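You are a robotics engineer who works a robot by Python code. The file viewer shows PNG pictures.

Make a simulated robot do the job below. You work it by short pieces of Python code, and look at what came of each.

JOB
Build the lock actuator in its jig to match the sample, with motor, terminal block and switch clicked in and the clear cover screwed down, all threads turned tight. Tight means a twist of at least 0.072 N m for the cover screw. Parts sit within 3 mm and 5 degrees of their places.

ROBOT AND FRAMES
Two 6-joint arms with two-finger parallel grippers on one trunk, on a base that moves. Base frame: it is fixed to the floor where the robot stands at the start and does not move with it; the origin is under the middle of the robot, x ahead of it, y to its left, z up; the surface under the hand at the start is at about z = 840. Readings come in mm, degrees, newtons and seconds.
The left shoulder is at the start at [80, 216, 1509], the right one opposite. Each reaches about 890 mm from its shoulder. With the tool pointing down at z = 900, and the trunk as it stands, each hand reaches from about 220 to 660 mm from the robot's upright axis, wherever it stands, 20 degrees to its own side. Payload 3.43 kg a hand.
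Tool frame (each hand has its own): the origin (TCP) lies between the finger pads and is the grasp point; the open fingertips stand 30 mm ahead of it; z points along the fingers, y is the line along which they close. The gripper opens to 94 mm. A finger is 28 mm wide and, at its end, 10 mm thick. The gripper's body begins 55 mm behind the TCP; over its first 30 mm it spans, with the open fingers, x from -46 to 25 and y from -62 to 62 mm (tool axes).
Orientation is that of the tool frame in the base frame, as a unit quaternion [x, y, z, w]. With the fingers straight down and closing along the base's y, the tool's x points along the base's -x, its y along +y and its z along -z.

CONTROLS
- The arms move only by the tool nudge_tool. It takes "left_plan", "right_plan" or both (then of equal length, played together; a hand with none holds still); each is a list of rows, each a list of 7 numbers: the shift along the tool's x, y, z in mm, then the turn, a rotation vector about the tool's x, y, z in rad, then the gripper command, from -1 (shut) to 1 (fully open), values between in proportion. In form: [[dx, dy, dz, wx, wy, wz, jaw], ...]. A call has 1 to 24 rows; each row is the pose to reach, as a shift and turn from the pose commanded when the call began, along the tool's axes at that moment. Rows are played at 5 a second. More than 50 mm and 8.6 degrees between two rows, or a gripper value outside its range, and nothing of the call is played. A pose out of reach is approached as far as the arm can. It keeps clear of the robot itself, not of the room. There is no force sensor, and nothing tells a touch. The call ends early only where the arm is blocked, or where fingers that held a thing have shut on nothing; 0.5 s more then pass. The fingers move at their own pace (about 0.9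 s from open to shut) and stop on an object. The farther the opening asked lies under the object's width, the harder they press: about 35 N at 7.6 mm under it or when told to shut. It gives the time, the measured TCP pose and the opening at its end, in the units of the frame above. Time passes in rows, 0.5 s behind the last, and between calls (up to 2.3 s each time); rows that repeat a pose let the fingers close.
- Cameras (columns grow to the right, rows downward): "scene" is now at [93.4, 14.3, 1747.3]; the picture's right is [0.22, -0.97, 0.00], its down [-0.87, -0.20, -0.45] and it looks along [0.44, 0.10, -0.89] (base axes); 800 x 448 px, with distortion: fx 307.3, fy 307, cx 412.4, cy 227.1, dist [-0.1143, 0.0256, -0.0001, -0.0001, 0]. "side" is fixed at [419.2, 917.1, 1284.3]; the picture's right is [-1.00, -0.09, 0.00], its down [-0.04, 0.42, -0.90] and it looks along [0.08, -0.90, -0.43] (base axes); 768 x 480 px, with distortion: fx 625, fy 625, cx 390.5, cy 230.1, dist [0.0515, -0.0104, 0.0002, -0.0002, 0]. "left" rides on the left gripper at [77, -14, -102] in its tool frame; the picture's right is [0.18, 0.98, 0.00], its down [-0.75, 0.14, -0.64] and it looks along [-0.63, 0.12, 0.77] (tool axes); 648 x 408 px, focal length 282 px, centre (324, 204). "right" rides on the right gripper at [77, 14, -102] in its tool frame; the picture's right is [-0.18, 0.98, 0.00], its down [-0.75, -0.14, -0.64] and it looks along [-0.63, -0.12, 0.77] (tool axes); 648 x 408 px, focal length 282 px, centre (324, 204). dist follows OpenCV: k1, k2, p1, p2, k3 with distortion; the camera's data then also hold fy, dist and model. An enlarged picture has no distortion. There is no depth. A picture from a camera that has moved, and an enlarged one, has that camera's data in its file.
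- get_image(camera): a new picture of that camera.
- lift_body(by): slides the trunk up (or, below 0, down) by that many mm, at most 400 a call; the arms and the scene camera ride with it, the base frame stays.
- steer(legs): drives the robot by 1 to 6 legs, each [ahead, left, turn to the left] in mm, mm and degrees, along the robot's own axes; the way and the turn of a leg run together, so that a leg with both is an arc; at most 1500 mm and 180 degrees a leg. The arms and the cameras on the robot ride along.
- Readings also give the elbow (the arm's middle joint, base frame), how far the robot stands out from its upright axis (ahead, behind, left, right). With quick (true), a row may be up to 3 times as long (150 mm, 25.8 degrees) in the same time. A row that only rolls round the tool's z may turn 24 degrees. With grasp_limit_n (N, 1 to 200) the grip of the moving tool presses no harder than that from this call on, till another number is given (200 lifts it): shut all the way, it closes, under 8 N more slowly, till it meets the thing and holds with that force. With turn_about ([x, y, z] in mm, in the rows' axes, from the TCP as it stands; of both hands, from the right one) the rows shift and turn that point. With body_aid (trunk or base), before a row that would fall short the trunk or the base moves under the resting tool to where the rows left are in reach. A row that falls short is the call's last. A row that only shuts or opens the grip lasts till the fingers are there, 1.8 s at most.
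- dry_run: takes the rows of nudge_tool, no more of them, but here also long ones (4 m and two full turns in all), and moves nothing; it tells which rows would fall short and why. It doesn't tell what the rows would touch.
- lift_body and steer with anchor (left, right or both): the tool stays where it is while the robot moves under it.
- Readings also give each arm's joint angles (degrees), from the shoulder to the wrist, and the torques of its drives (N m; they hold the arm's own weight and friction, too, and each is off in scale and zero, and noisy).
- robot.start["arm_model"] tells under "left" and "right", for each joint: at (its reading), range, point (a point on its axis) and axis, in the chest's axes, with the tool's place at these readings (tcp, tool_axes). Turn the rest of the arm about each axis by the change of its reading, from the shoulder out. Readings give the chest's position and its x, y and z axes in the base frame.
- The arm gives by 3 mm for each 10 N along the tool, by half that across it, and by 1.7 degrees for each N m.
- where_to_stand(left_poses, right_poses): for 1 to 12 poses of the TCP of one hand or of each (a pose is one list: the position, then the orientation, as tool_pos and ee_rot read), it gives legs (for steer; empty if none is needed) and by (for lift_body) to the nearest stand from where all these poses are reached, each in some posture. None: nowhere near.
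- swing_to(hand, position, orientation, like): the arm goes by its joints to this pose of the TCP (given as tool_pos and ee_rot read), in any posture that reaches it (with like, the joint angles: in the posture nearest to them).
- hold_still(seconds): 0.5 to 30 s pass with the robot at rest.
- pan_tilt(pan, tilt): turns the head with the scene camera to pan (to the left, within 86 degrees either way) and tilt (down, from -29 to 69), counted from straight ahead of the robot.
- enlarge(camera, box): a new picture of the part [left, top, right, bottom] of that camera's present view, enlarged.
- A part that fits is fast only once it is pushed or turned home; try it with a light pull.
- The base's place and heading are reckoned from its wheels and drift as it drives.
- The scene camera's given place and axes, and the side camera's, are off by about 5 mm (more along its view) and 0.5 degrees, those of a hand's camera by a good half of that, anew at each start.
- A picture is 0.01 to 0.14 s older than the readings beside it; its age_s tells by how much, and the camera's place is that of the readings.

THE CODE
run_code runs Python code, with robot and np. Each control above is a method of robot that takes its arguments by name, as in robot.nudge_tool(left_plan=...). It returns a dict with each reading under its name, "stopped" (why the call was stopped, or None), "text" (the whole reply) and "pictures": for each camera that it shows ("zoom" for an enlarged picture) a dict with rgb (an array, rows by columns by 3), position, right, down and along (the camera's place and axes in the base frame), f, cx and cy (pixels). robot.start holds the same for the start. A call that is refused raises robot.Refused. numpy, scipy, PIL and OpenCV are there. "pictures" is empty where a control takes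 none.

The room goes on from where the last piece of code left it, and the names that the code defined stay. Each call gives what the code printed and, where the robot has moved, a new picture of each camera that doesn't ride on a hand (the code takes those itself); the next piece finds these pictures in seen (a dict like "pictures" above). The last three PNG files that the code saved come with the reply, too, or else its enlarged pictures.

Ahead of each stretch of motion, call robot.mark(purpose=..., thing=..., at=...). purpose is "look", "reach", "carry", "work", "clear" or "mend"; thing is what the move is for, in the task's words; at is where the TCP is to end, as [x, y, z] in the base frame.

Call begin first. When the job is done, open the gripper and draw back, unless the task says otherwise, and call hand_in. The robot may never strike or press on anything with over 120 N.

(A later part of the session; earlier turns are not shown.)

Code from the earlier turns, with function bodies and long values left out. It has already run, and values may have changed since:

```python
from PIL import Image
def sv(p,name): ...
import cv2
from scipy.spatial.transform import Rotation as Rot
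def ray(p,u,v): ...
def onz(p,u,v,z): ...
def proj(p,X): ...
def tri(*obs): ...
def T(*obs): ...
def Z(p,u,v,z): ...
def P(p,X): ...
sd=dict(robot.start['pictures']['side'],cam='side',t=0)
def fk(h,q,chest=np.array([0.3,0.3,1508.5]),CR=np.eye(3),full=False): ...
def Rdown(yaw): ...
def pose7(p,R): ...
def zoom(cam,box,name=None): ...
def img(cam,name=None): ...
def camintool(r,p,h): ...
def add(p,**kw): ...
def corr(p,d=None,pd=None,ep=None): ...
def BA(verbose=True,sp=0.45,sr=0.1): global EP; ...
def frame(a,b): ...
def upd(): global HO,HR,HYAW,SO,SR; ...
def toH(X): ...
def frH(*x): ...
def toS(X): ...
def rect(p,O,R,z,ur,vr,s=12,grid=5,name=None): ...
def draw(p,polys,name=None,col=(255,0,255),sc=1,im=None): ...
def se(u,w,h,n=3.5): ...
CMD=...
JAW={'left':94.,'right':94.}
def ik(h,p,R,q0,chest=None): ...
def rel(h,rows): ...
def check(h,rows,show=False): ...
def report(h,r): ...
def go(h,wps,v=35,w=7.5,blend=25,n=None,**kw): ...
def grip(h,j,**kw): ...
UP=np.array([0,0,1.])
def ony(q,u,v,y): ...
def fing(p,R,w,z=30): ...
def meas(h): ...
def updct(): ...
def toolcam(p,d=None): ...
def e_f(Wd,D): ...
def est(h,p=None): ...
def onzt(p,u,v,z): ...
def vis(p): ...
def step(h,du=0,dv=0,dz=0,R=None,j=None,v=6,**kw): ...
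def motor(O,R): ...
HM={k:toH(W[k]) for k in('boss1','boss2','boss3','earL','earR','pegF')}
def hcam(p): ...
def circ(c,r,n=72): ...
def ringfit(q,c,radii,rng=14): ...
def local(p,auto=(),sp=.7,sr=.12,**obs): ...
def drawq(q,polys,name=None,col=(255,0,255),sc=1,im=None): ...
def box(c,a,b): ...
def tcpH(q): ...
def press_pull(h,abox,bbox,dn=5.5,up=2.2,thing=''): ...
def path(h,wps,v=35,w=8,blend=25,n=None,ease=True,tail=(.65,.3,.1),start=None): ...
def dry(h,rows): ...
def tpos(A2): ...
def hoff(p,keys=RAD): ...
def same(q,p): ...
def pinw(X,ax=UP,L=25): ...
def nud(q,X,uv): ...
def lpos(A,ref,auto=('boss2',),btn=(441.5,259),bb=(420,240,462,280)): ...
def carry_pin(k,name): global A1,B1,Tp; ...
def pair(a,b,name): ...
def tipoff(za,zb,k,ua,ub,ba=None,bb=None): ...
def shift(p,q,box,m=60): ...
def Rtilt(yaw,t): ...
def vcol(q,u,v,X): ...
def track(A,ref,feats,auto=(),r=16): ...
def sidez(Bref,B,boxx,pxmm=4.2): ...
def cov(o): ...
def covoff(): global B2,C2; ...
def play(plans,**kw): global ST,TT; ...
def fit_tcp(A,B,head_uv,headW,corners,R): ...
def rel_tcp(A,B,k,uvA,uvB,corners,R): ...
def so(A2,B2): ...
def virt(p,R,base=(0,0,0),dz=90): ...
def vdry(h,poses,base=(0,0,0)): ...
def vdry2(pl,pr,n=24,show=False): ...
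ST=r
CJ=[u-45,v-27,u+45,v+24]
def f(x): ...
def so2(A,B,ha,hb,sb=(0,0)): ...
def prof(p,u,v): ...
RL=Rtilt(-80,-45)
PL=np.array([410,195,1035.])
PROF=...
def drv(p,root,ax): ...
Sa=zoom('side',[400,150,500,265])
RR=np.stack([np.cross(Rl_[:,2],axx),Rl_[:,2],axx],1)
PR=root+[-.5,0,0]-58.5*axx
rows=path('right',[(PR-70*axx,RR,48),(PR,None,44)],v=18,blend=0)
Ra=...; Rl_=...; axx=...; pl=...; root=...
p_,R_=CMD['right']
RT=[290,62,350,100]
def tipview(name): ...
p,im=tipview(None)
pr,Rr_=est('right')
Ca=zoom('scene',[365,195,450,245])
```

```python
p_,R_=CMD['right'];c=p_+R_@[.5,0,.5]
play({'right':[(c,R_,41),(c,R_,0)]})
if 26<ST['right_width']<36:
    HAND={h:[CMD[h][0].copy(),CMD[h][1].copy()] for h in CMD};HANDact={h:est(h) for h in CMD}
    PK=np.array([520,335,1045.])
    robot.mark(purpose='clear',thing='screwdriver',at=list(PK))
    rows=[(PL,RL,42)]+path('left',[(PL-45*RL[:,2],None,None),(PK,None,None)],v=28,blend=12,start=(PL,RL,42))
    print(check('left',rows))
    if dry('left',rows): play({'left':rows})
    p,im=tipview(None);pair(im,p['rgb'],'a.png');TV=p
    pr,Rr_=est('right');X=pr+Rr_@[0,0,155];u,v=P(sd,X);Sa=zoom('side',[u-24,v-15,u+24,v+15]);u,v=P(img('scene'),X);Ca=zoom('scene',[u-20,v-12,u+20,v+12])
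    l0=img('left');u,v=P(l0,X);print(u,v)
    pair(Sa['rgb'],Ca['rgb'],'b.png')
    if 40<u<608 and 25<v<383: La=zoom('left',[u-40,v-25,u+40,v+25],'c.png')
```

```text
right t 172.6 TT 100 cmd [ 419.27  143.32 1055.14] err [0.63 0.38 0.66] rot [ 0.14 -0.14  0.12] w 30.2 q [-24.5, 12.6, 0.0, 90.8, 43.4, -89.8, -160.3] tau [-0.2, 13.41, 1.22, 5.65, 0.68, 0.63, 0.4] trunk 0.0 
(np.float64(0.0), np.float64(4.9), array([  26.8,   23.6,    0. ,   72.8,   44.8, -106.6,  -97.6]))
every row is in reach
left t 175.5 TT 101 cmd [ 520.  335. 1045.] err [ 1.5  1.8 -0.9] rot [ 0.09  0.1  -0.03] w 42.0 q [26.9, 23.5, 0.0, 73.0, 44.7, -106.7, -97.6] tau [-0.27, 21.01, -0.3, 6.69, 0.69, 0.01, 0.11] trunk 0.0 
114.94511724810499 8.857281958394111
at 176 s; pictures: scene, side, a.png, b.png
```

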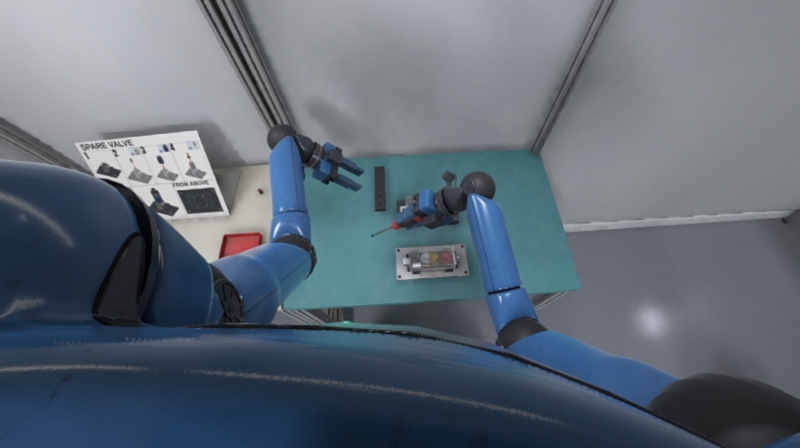

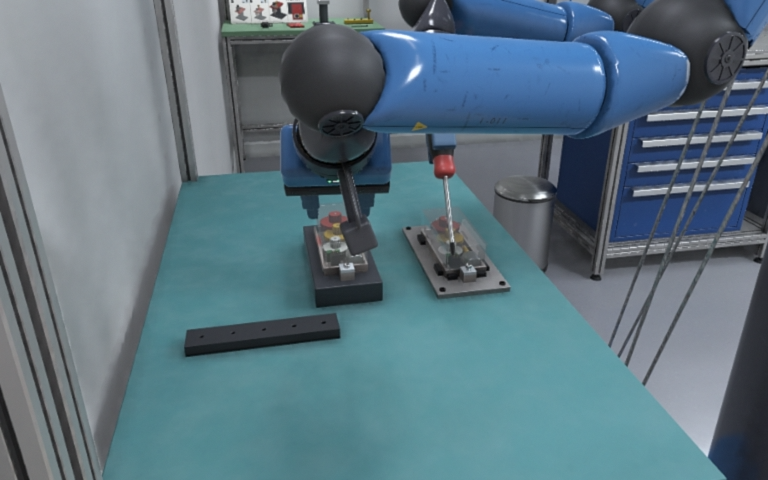

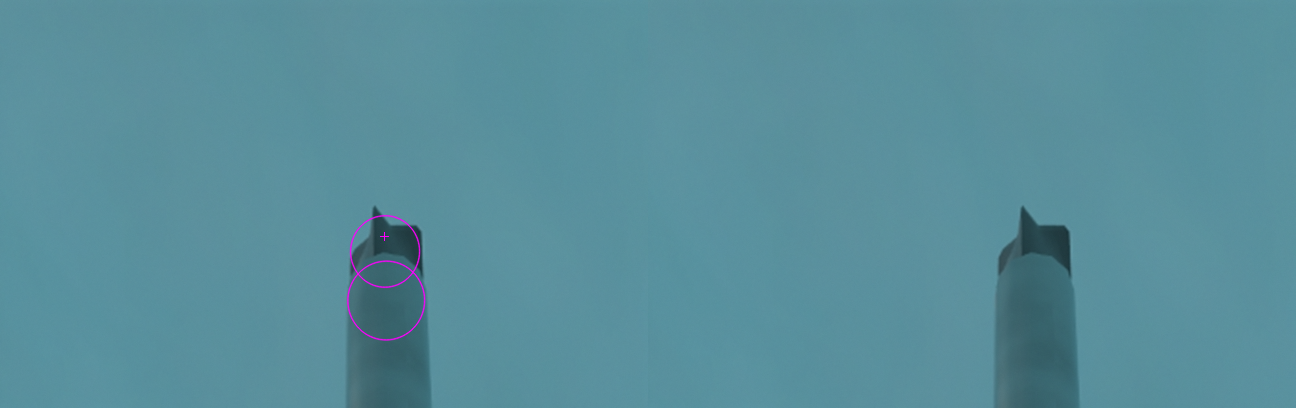

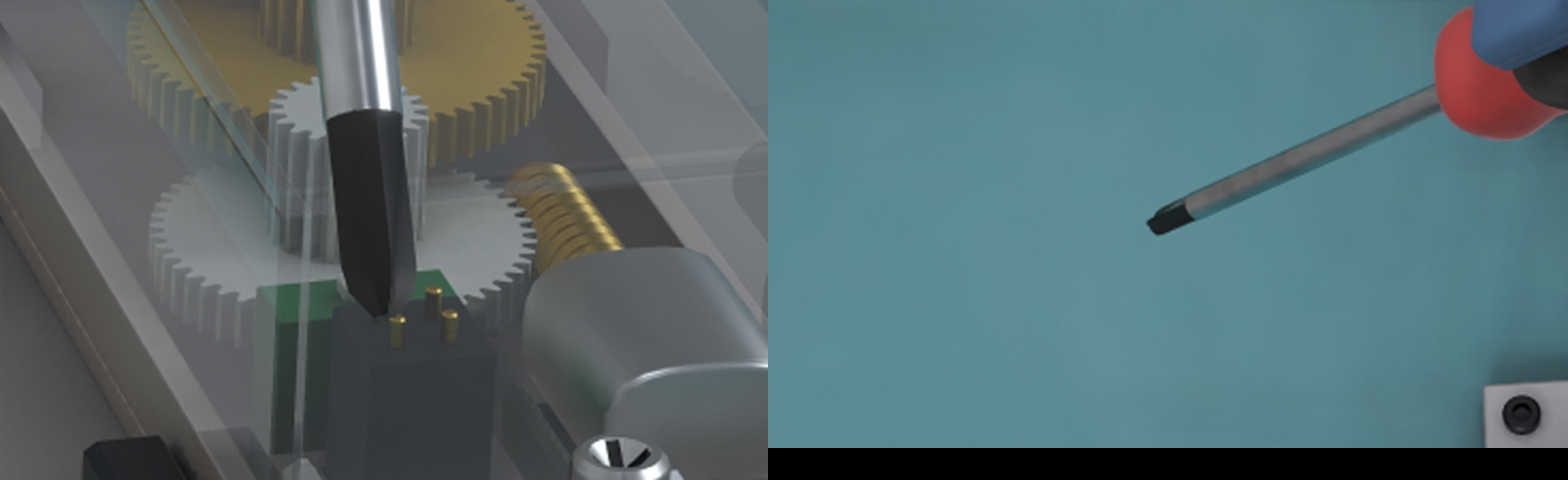

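```python
cc=onzt(TV,385.5,243,157);print(cc,[(onzt(TV,u,v,157)-cc,np.degrees(np.arctan2(*(onzt(TV,u,v,157)-cc)[1::-1]))) for u,v in[(374,206),(420,228),(351,258)]])
X,e=T((Sa,384,316),(Ca,1148-768,226));print(Rr_.T@(X-pr),e)
ims=[];C0=img('scene')
for k in('cL','cR'):
    u,v=P(C0,frH(*HM[k]));z_=zoom('scene',[u-12,v-8,u+12,v+6])
    ims.append(rect(z_,HO,HR,11.8,(HM[k][0]-8,HM[k][0]+8),(-8,8),s=30,grid=0))
Image.fromarray(np.hstack(ims)).save('a.png');img('left','b.png');
```

```text
[  0.51   0.13 157.  ] [(array([ 3.  , -0.39,  0.  ]), np.float64(-7.380299564412412)), (array([0.63, 2.96, 0.  ]), np.float64(77.98569033850214)), (array([-0.63, -2.97,  0.  ]), np.float64(-102.01430966149688))]
[  0.91  -0.87 161.36] [0.04, 0.04]
at 176 s; pictures: a.png, b.png
```

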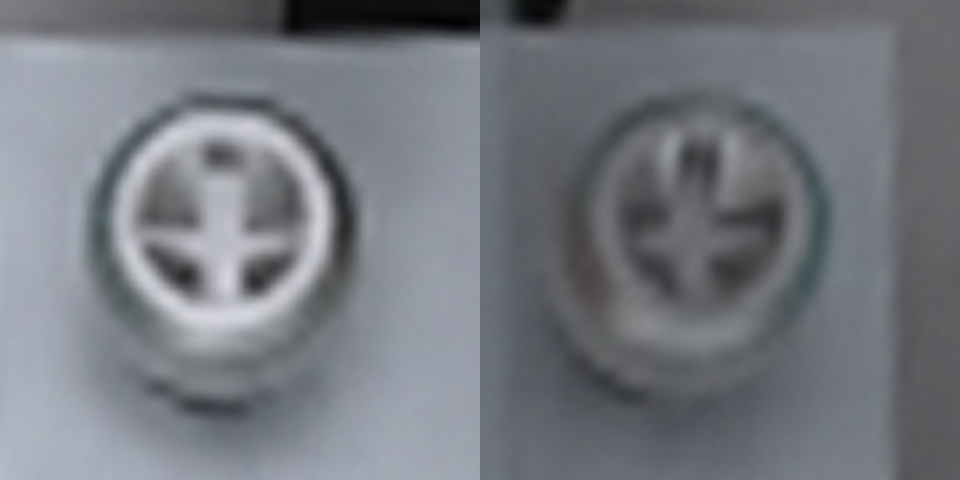

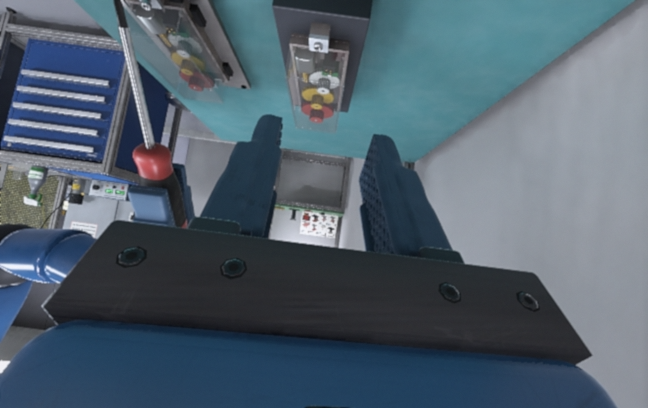

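```python
tip_t=np.array([.45,.1,161.3]);HM.update(sL=HM['earL']+[0,0,11.8],sR=HM['earR']+[0,0,11.8])
CMD['right'][0]=CMD['right'][0]+[.6,0,.4]
yawS=189.7;Rs=Rdown(yawS)
def tcp_for(tipH,R): return frH(*tipH)-R@tip_t
off=np.array([-.5,.6,0])
Ts=tcp_for(HM['sL']+off,Rs)
rows=path('right',[(tcp_for([-95,0,34],Rs),Rs,None),(Ts+12*UP,None,None),(Ts+4*UP,None,None)],v=14,w=6,blend=5)
print(check('right',rows),len(rows));print([toH(p+R@tip_t).round(0) for p,R,j in rows])
if dry('right',rows):
    robot.mark(purpose='carry',thing='screwdriver',at=list(Ts))
    play({'right':rows})
    RT2=[275,58,365,114]
    A1=zoom('right',RT2,'a.png');u,v=P(sd,frH(*HM['sL']));SL=[u-22,v-16,u+22,v+12];B1=zoom('side',SL,'b.png')
    pr,Rr_=est('right');print(HR.T@(pr-CMD['right'][0]),toH(pr+Rr_@tip_t)-HM['sL'])
    u,v=P(img('scene'),frH(*HM['sL']));CL=[u-20,v-13,u+20,v+10];C1=zoom('scene',CL,'c.png')
```

```text
(np.float64(0.0), np.float64(4.3), array([ -45.3,   18. ,    0. ,   90.7,    0. , -108.8, -144.1])) 12
[array([-172.,   51.,   75.]), array([-163.,   44.,   65.]), array([-154.,   37.,   56.]), array([-143.,   30.,   48.]), array([-132.,   23.,   42.]), array([-121.,   16.,   38.]), array([-109.,    8.,   35.]), array([-97.,   1.,  34.]), array([-85.,   0.,  27.]), array([-80.,   1.,  21.]), array([-80.,   1.,  17.]), array([-80.,   1.,  16.])]
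every row is in reach
right t 178.8 TT 102 cmd [ 374.53  148.14 1037.78] err [ 0.37 -0.74  0.52] rot [ 0.12 -0.1  -0.06] w 30.1 q [-45.5, 17.8, 0.0, 91.3, 0.0, -108.9, -143.9] tau [-0.83, 14.16, 0.91, 6.66, 0.01, -0.03, 0.24] trunk 0.0 
[0.51 0.44 0.57] [-0.3   1.43  4.57]
at 179 s; pictures: scene, side, a.png, b.png, c.png
```

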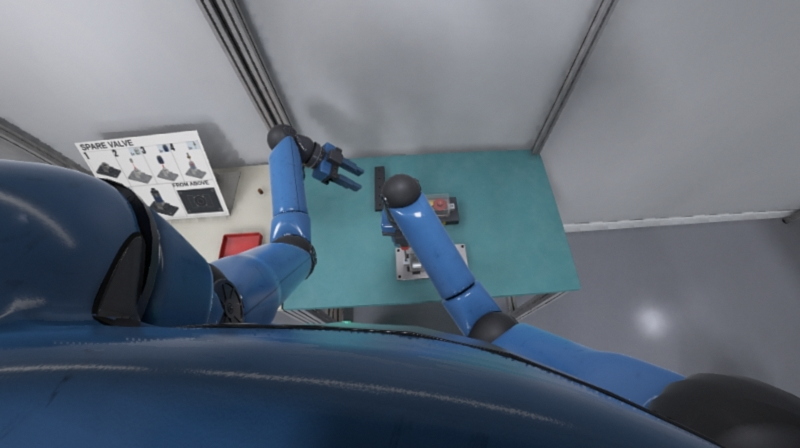

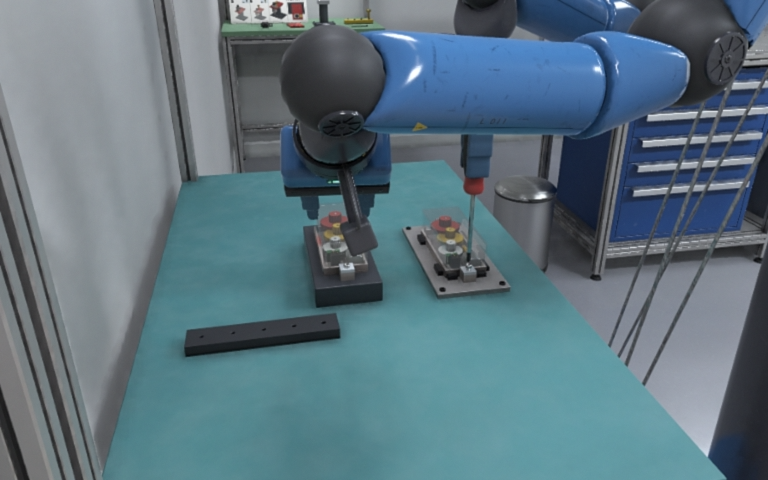

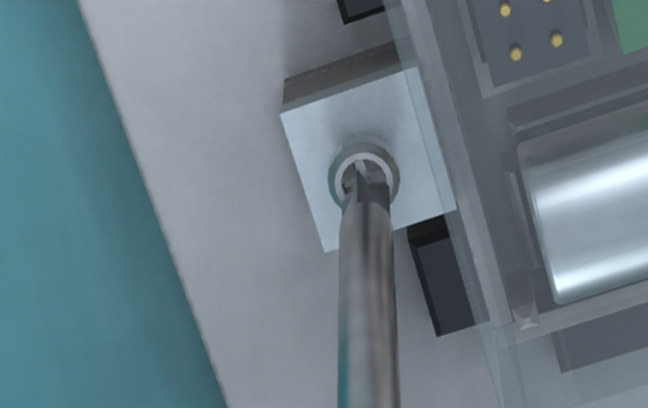

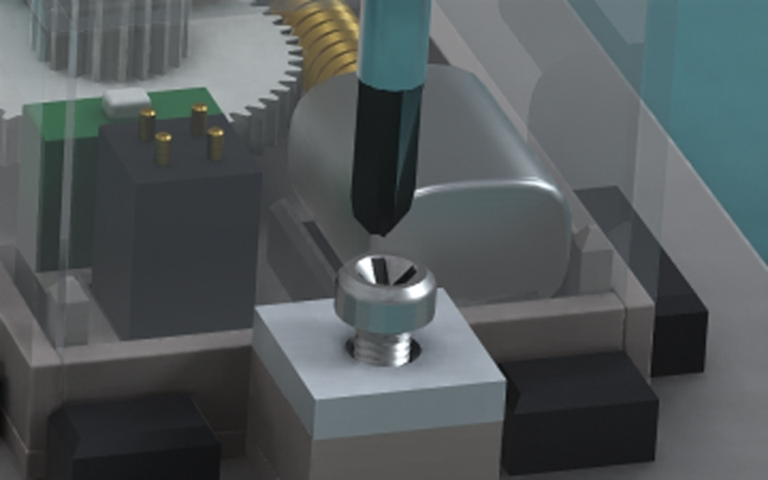

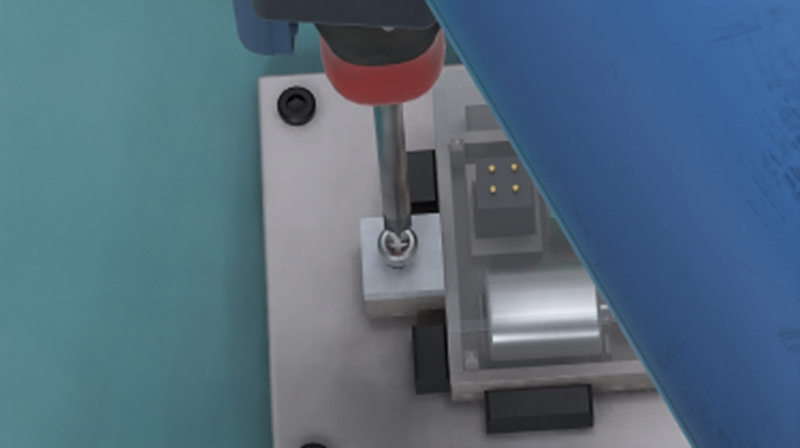

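```python
import inspect
print(CMD['right'], JAW, Ts, SL, RT2, CL, CJ)
print(ST['text'])
a=zoom('side',SL,'a.png'); b=zoom('right',RT2,'b.png'); c=zoom('scene',CJ,'c.png')
```

```text
[array([ 374.53,  148.14, 1037.78]), array([[ 0.99,  0.17,  0.  ],
       [ 0.17, -0.99,  0.  ],
       [ 0.  ,  0.  , -1.  ]])] {'left': 42.0, 'right': 0.0} [ 374.53  148.14 1033.78] [np.float64(446.54012362800455), np.float64(248.38581680943503), np.float64(490.54012362800455), np.float64(276.385816809435)] [275, 58, 365, 114] [np.float64(386.1261247423466), np.float64(247.59192932080003), np.float64(426.1261247423466), np.float64(270.59192932080003)] [np.float64(388.15162929128167), np.float64(233.2860865925664), np.float64(478.15162929128167), np.float64(284.2860865925664)]
t: 178.8
left_tool_pos: [522.4, 336.4, 1043.7]
left_ee_rot: [0.594, 0.708, -0.246, 0.292]
left_width: 42.0
left_joint angles: [26.9, 23.4, 0.0, 73.1, 44.6, -106.6, -97.6]
left_joint torques: [-0.11, 21.93, -0.33, 6.25, 0.78, -0.07, 0.06]
left_elbow: [209.3, 332.8, 1192.0]
right_tool_pos: [374.9, 147.4, 1038.3]
right_ee_rot: [0.996, 0.084, 0.001, -0.001]
right_width: 30.1
right_joint angles: [-45.5, 17.8, 0.0, 91.3, 0.0, -108.9, -143.9]
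right_joint torques: [-0.83, 14.16, 0.91, 6.66, 0.01, -0.03, 0.24]
right_elbow: [158.1, -75.8, 1172.2]
right joints allow a turn about the tool's z of: [310.0, -20.0]
trunk travel left (down, up): [-840.0, 0.0]
robot x, y, heading: [-23.9, 30.4, 0.2]
stands out: [592.0, 365.0, 503.0, 344.0]
chest position: [-25.5, 35.2, 1510.0]
chest axes: [[1.0, 0.0041, -0.0003], [-0.0041, 1.0, -0.0003], [0.0003, 0.0003, 1.0]]
head pan, tilt: [12.8, 63.2]
at 179 s; pictures: a.png, b.png, c.png
```

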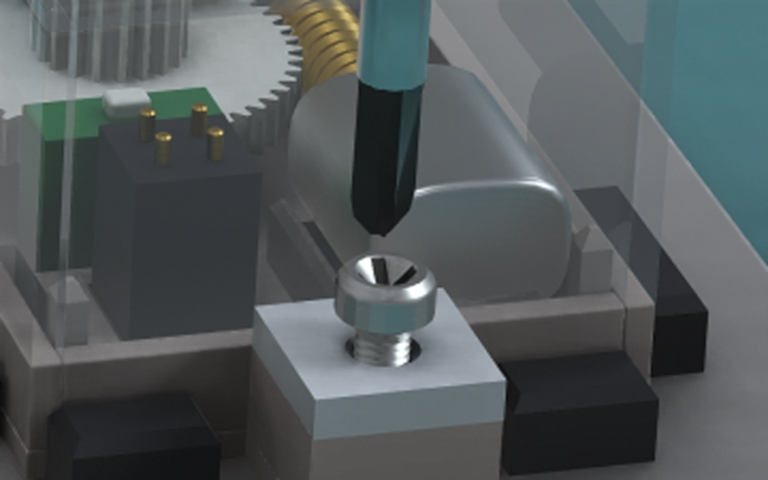

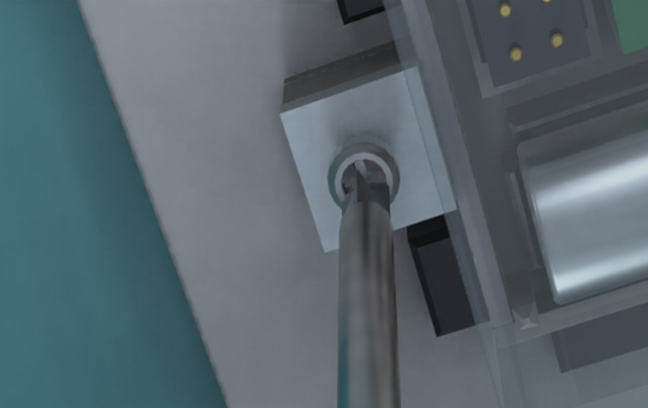

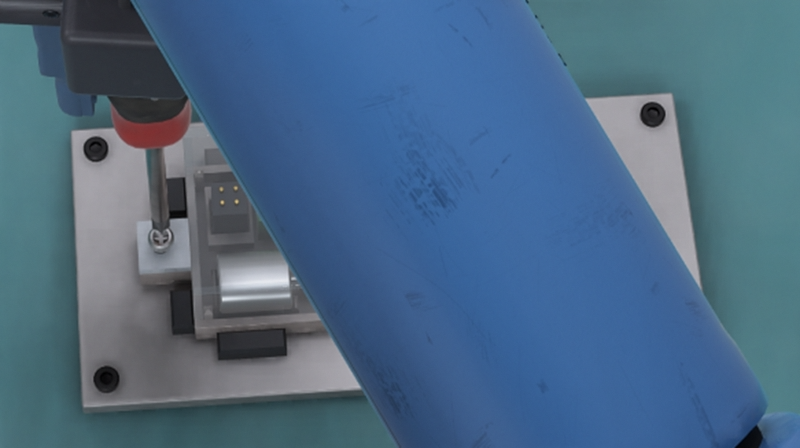

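```python
s0=zoom('side',SL); h0=zoom('right',RT2)
tg=Ts+np.array([-.7,0,-2.2])
robot.mark(purpose='work',thing='left cover screw',at=[float(x) for x in tg])
go('right',[(tg,Rs,0)],v=2.5,blend=0)
print(ST['right_joint torques'],ST['right_tool_pos'])
s1=zoom('side',SL,'a.png'); h1=zoom('right',RT2,'b.png'); c1=zoom('scene',CL,'c.png')
```

```text
right t 179.8 TT 103 cmd [ 373.83  148.14 1031.58] err [ 0.27 -1.14 -0.18] rot [ 0.12 -0.1  -0.06] w 30.1 q [-45.5, 17.5, 0.0, 90.3, 0.1, -107.8, -143.9] tau [-0.01, 13.68, 0.48, 5.7, -0.03, 0.08, 0.26] trunk 0.0 
[-0.01, 13.68, 0.48, 5.7, -0.03, 0.08, 0.26] [374.1, 147.0, 1031.4]
at 180 s; pictures: scene, side, a.png, b.png, c.png
```

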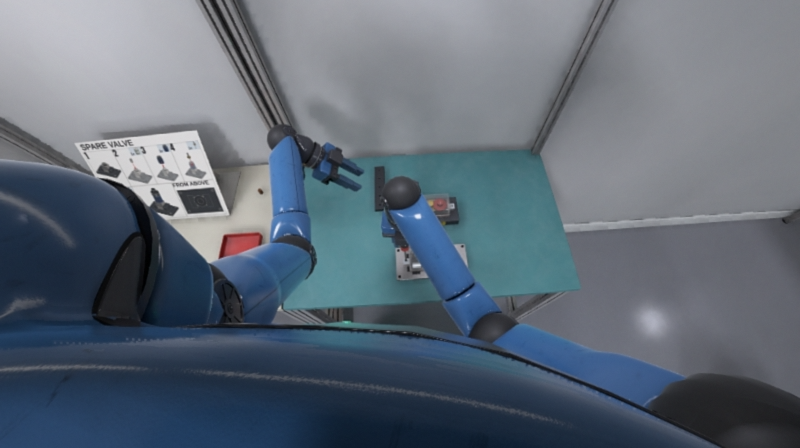

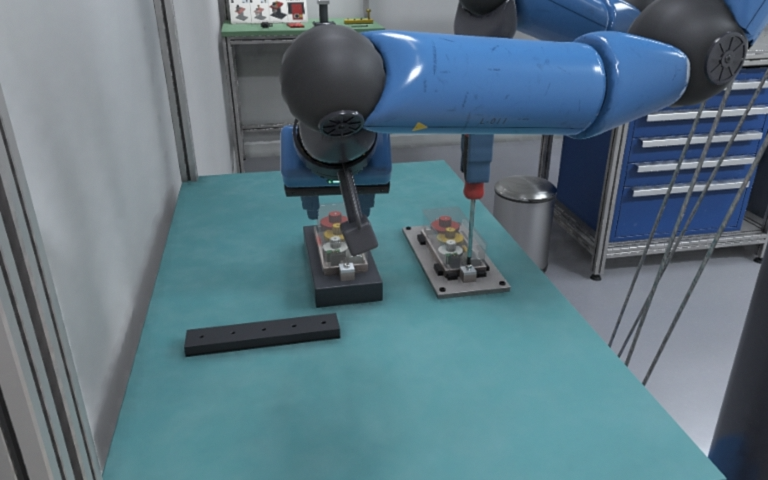

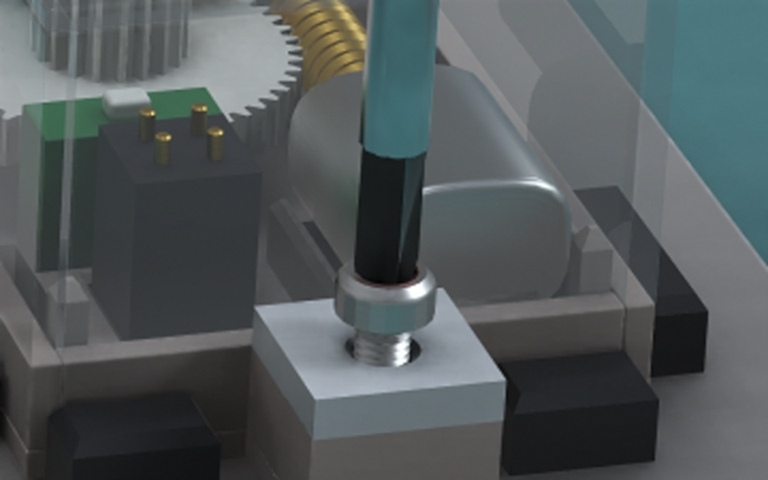

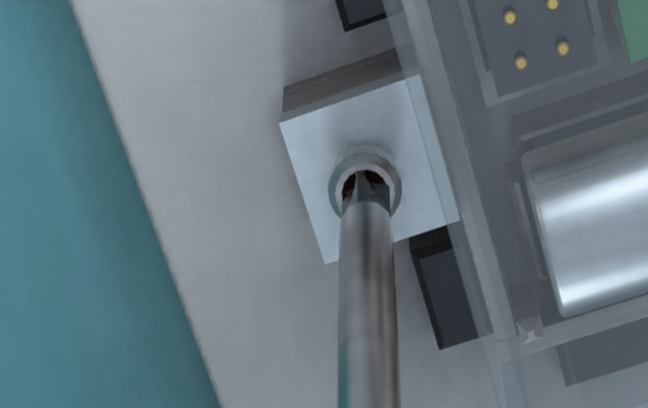

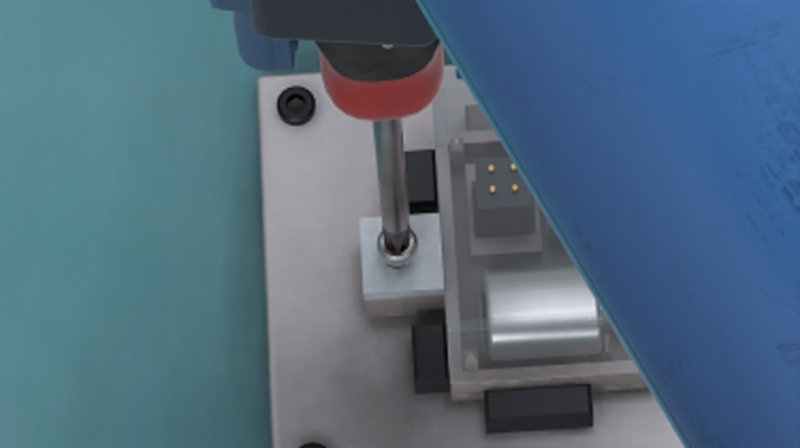

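```python
AX=CMD['right'][0]+Rs@np.array([tip_t[0],tip_t[1],0])   # screw axis in command coords
YAW=189.7
def tcp_at(yaw,z,ax=None):
    ax=AX if ax is None else ax
    p=ax-Rdown(yaw)@np.array([tip_t[0],tip_t[1],0]);p[2]=z;return p
def turn_rows(y0,y1,z0,z1,w=15,head=(.5,),tail=(.5,)):
    L=abs(y1-y0)/w;m=max(0,int(np.ceil(L-sum(head)-sum(tail))));wt=np.array(list(head)+[1.]*m+list(tail));s=np.cumsum(wt)/wt.sum()
    return [(tcp_at(y0+(y1-y0)*x,z0+(z1-z0)*x),Rdown(y0+(y1-y0)*x),0.) for x in s]
z1=CMD['right'][0][2]-1.8
full=[(tcp_at(YAW,z1),Rs,0.)]+turn_rows(YAW,YAW-300,z1,z1-.7,w=15)
print(check('right',full)); print(dry('right',full))
rows=[(tcp_at(YAW,z1),Rs,0.)]+turn_rows(YAW,YAW-120,z1,z1-.3,w=15)
robot.mark(purpose='work',thing='left cover screw',at=[float(x) for x in rows[-1][0]])
try:
    play({'right':rows}); YAW-=120
except robot.Refused as e: print('refused',e)
s2=zoom('side',SL,'a.png'); h2=zoom('right',RT2,'b.png'); c2=zoom('scene',CL,'c.png')
print('head',shift(s1,s2,(330,288,442,335),25),'shaft',shift(s1,s2,(355,135,435,175),40),'ear',shift(s1,s2,(250,370,510,450),25))
```

```text
(np.float64(0.0), np.float64(7.5), array([ -45.4,   17.7,    0. ,   89.7,    0. , -107.4,  155.9]))
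every row is in reach
True
right t 182.2 TT 104 cmd [ 374.54  148.5  1029.48] err [-0.84 -1.1   1.62] rot [ 0.04 -0.25  0.03] w 30.1 q [-45.6, 17.5, 0.0, 90.4, -0.1, -107.6, -23.9] tau [-1.15, 11.24, 0.67, 5.11, 0.16, 0.24, 0.26] trunk 0.0 
head [-0.12  2.93  0.97] shaft [0.2  4.52 0.92] ear [-0.04  0.26  1.  ]
at 182 s; pictures: scene, side, a.png, b.png, c.png
```

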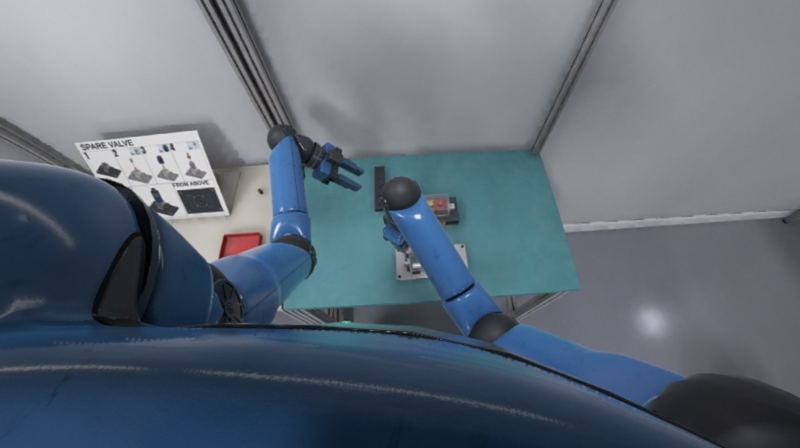

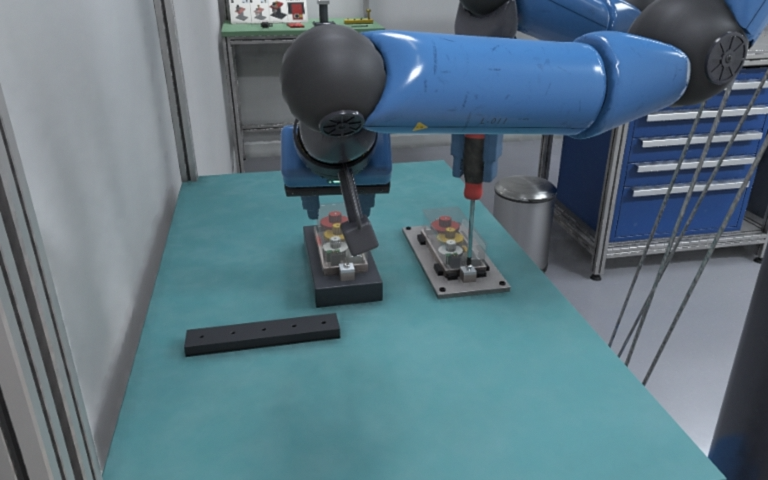

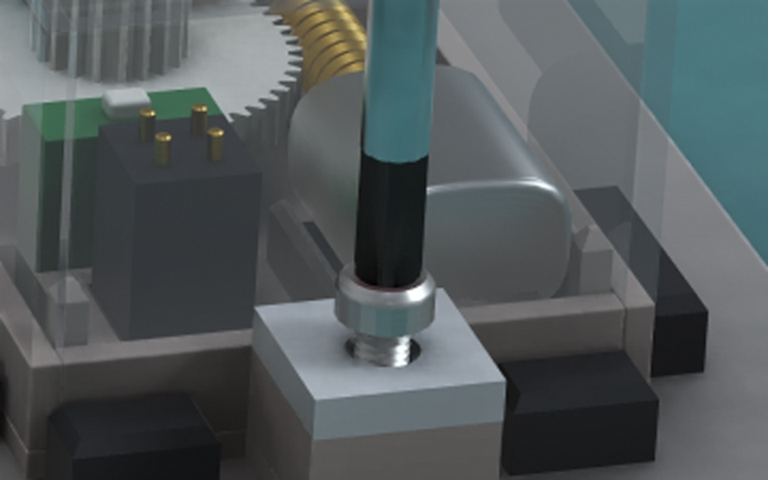

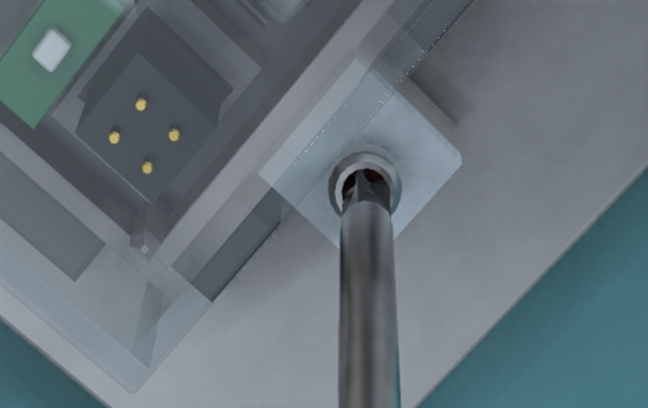

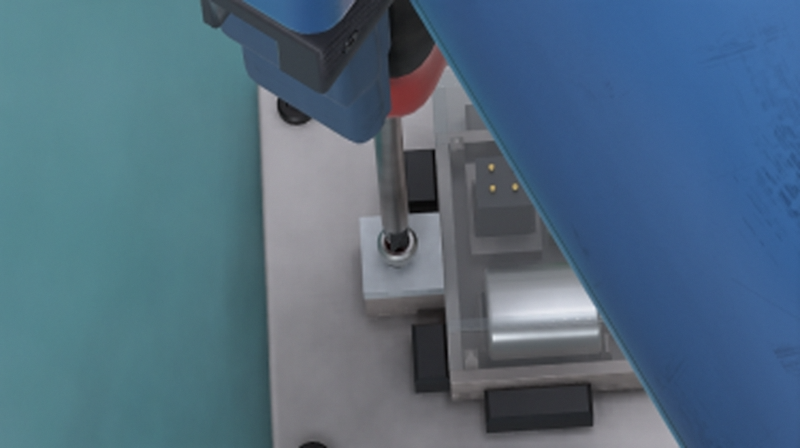

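```python
Z0=z1   # commanded z with preload at zero turns
TOT=120.
zc=lambda tot: Z0-0.8*tot/360
def stroke(y0,y1,tot0,w=23.5):
    return turn_rows(y0,y1,zc(tot0),zc(tot0+y0-y1),w=w,head=(.5,),tail=(.5,))
def rewind(y0,y1,tot,up=6.5):
    z=zc(tot)
    return [(tcp_at(y0,z+3.5),Rdown(y0),0.),(tcp_at(y0,z+up),Rdown(y0),0.)]+turn_rows(y0,y1,z+up,z+up,w=23.5,head=(.4,),tail=(.5,.15))
def engage(y,tot):
    z=zc(tot);return [(tcp_at(y,z+d),Rdown(y),0.) for d in (4.5,2,0)]
YE=189.7-300; YS=YE+272
rows=stroke(YAW,YE,TOT)+rewind(YE,YS,300)
print(len(rows),check('right',rows))
robot.mark(purpose='work',thing='left cover screw',at=[float(x) for x in rows[-1][0]])
play({'right':rows}); YAW=YS;TOT=300.
s3=zoom('side',SL,'a.png'); h3=zoom('right',RT2,'b.png'); c3=zoom('scene',CL,'c.png')
print('head',shift(s1,s3,(330,288,442,335),25),'ear',shift(s1,s3,(250,370,510,450),25))
```

```text
25 (np.float64(0.0), np.float64(6.5), array([ -45.4,   17.9,    0. ,   90.5,    0. , -108.5, -116.1]))
right t 185.2 TT 105 cmd [ 374.28  147.65 1035.62] err [-0.18  0.55 -1.02] rot [-0.16 -0.02  0.06] w 30.1 q [-45.7, 17.7, 0.0, 90.9, -0.1, -108.7, 124.4] tau [-0.55, 14.55, 0.72, 7.02, 0.12, -0.01, 0.23] trunk 0.0 
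right t 187.8 TT 106 cmd [ 373.89  148.35 1035.62] err [ 1.01 -0.55 -0.52] rot [-0.08  0.24 -0.12] w 30.1 q [-45.5, 17.8, 0.0, 90.6, 0.2, -108.5, -115.8] tau [-1.1, 14.28, 0.74, 6.82, 0.06, 0.14, 0.26] trunk 0.0 
head [0.48 4.9  0.94] ear [ 0.46 -1.88  1.  ]
at 188 s; pictures: scene, side, a.png, b.png, c.png
```

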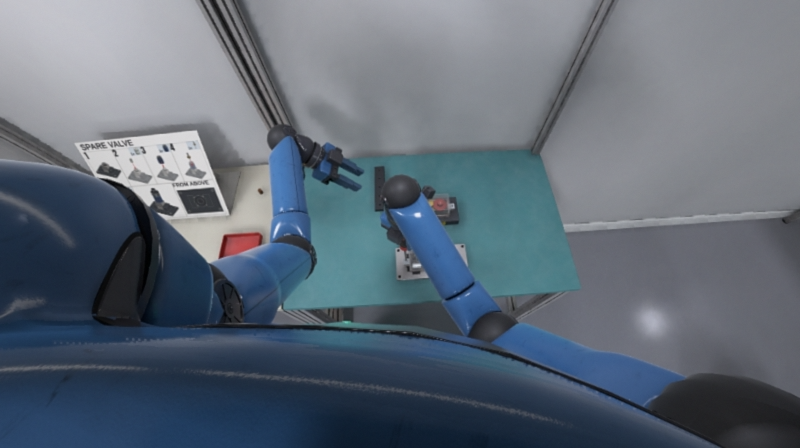

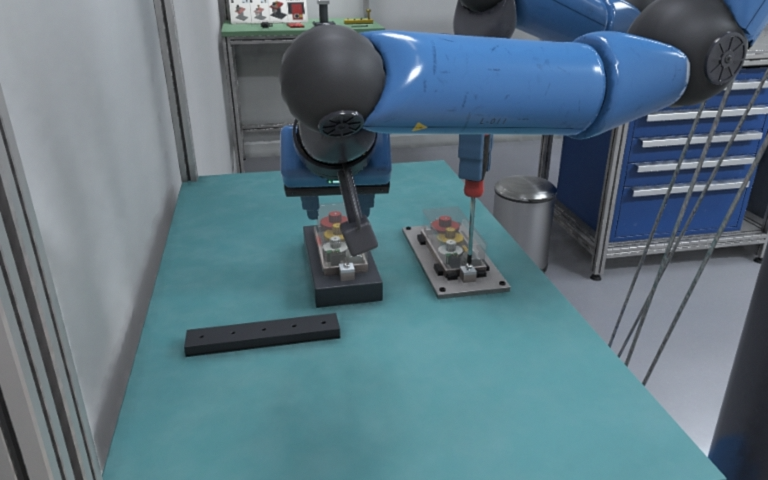

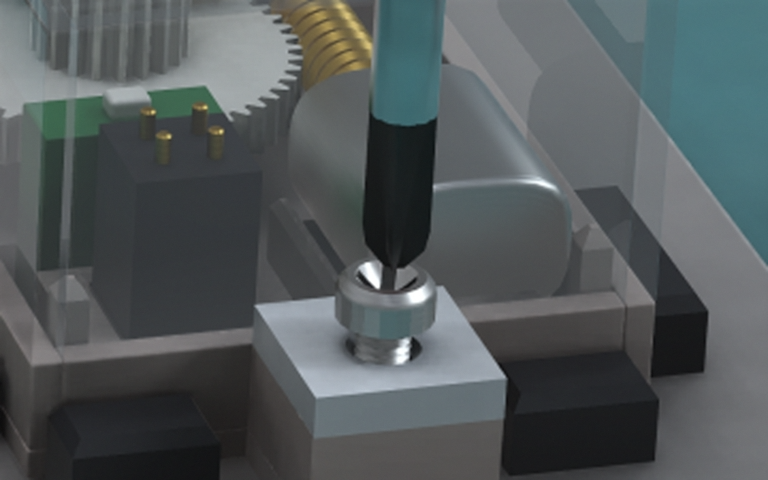

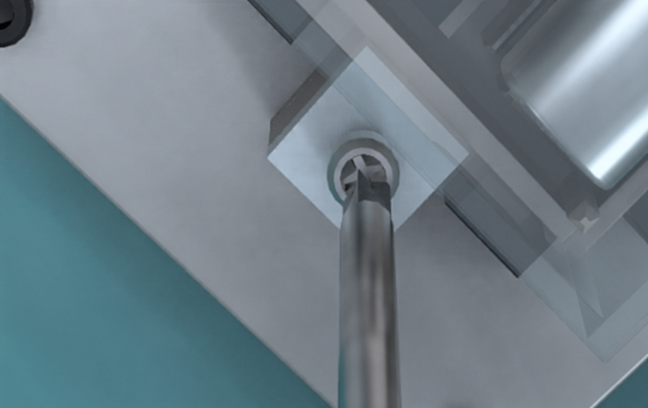

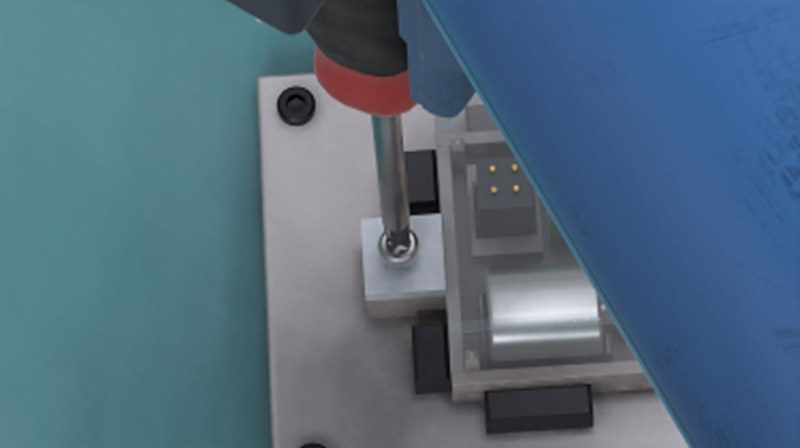

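```python
AX=AX+np.array([.3,-.1,0])
def headL(s):
    a=shift(s1,s,(334,290,438,328),55);b=shift(s1,s,(250,385,510,450),25);c=shift(s1,s,(355,135,435,175),70)
    print('   head',a,'ear',b,'shaft',c,'-> down %.2f (expected %.2f)'%((a[1]-b[1])/10.2,TOT*.8/360));return (a[1]-b[1])/10.2
pics=[]
for k in range(3):
    robot.mark(purpose='work',thing='left cover screw',at=[float(x) for x in tcp_at(YE,zc(TOT+270))])
    if k: play({'right':rewind(YE,YS,TOT,up=7)})
    play({'right':engage(YS,TOT)+stroke(YS,YE,TOT)});TOT+=270;YAW=YE
    s=zoom('side',SL);pics.append(s);d=headL(s)
    if abs(d-TOT*.8/360)>.25: print('off');break
sv(s,'a.png');h4=zoom('right',RT2,'b.png')
```

```text
right t 191.4 TT 107 cmd [ 374.34  147.62 1028.51] err [0.06 0.28 1.39] rot [ 0.12  0.23 -0.48] w 30.1 q [-45.4, 17.7, 0.0, 89.9, 0.2, -107.6, 156.4] tau [-0.82, 12.23, 1.07, 4.86, 0.01, 0.21, 0.22] trunk 0.0 
   head [-0.08 11.04  0.93] ear [ 0.16 -1.62  0.99] shaft [-1.15 11.28  0.92] -> down 1.24 (expected 1.27)
right t 195.0 TT 108 cmd [ 374.19  148.25 1035.52] err [-0.29  0.05 -1.92] rot [-0.13 -0.09 -0.23] w 30.1 q [-45.6, 17.6, 0.0, 90.8, -0.1, -108.5, -115.7] tau [-0.65, 14.58, 0.46, 6.94, 0.0, -0.02, 0.26] trunk 0.0 
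right t 198.6 TT 109 cmd [ 374.34  147.62 1027.91] err [-0.64 -0.52  1.49] rot [ 0.09  0.07 -0.48] w 30.1 q [-45.5, 17.5, 0.0, 90.0, 0.1, -107.5, 156.5] tau [-0.21, 13.4, 1.26, 5.02, -0.03, 0.18, 0.19] trunk 0.0 
   head [-1.97 16.29  0.88] ear [-1.67 -1.8   1.  ] shaft [-2.05 17.56  0.9 ] -> down 1.77 (expected 1.87)
right t 202.1 TT 110 cmd [ 374.19  148.25 1034.92] err [-0.69 -0.55  0.18] rot [ 0.13  0.09 -0.12] w 29.9 q [-45.6, 17.7, 0.0, 90.7, 0.1, -108.5, -115.7] tau [-0.92, 14.91, 0.82, 5.94, 0.0, 0.01, 0.29] trunk 0.0 
right t 205.6 TT 111 cmd [ 374.34  147.62 1027.31] err [0.16 0.48 1.09] rot [ 0.09  0.07 -0.38] w 29.9 q [-45.4, 17.6, 0.0, 89.8, 0.2, -107.4, 156.4] tau [-0.92, 13.7, 0.72, 5.13, -0.13, 0.16, 0.17] trunk 0.0 
   head [-1.1  22.14  0.84] ear [-1.   -2.11  0.99] shaft [-1.07 23.45  0.89] -> down 2.38 (expected 2.47)
at 206 s; pictures: scene, side, a.png, b.png
```

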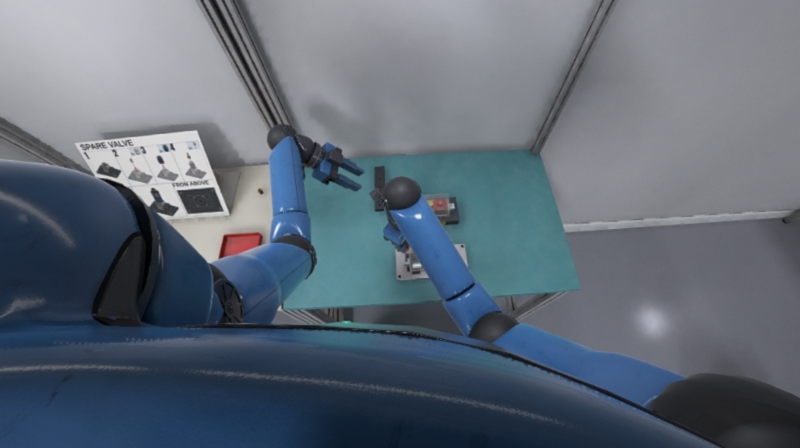

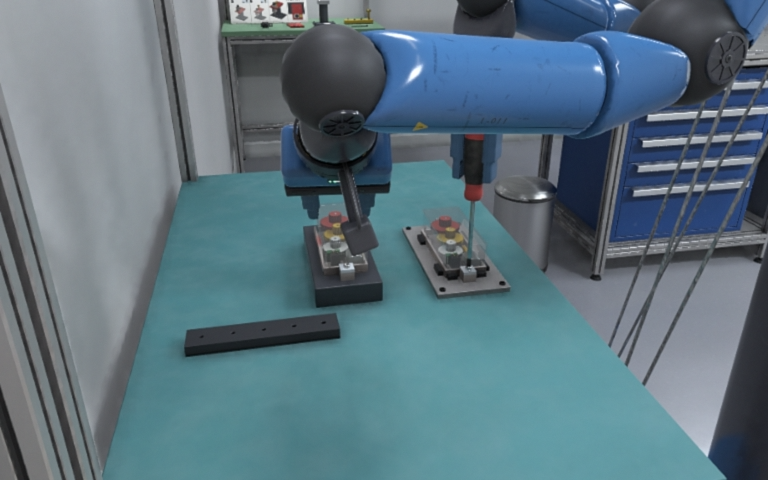

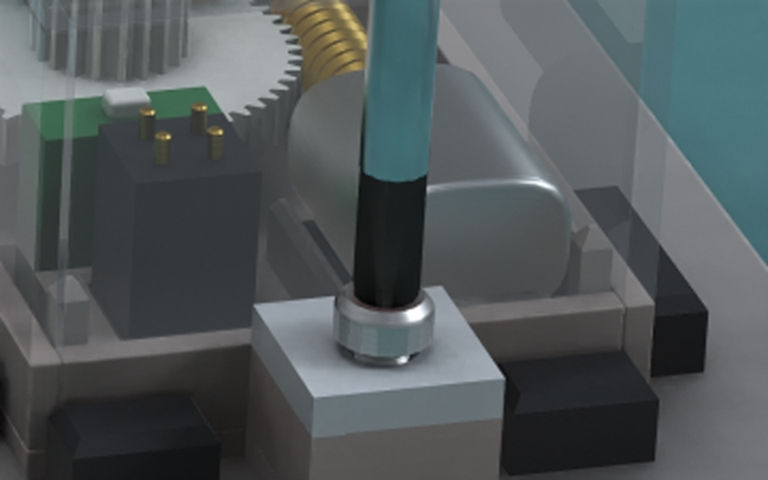

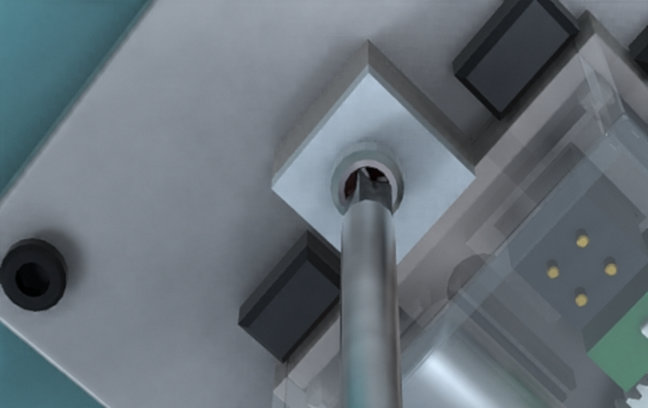

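```python
robot.mark(purpose='work',thing='left cover screw',at=[float(x) for x in tcp_at(YE,zc(TOT+270))])
play({'right':rewind(YE,YS,TOT,up=7)})
play({'right':engage(YS,TOT)+stroke(YS,YE,TOT)});TOT+=270;YAW=YE
s=zoom('side',SL);pics.append(s);d=headL(s)
ss=zoom('side',[347-22,263-14,347+22,263+14])
A=cv2.resize(s['rgb'][240:460,230:530],None,fx=2.5,fy=2.5,interpolation=cv2.INTER_CUBIC);B=cv2.resize(ss['rgb'][200:420,230:530],None,fx=2.5,fy=2.5,interpolation=cv2.INTER_CUBIC)
pair(A,B,'a.png')
```

```text
right t 209.1 TT 112 cmd [ 374.19  148.25 1034.32] err [-0.19  1.45  0.08] rot [-0.15 -0.21 -0.23] w 29.9 q [-45.8, 17.6, 0.0, 90.6, -0.2, -108.0, -115.5] tau [-0.67, 14.27, 0.97, 6.74, 0.02, 0.09, 0.19] trunk 0.0 
right t 212.7 TT 113 cmd [ 374.34  147.62 1026.71] err [1.66 0.98 1.69] rot [ 0.25  0.04 -0.48] w 29.9 q [-45.4, 17.5, 0.0, 89.8, 0.1, -107.1, 156.4] tau [-0.65, 11.58, 0.66, 4.79, 0.08, 0.32, 0.06] trunk 0.0 
   head [-7.5 28.4  0.8] ear [-7.55 -1.72  0.99] shaft [-9.18 29.75  0.89] -> down 2.95 (expected 3.07)
at 213 s; pictures: scene, side, a.png
```

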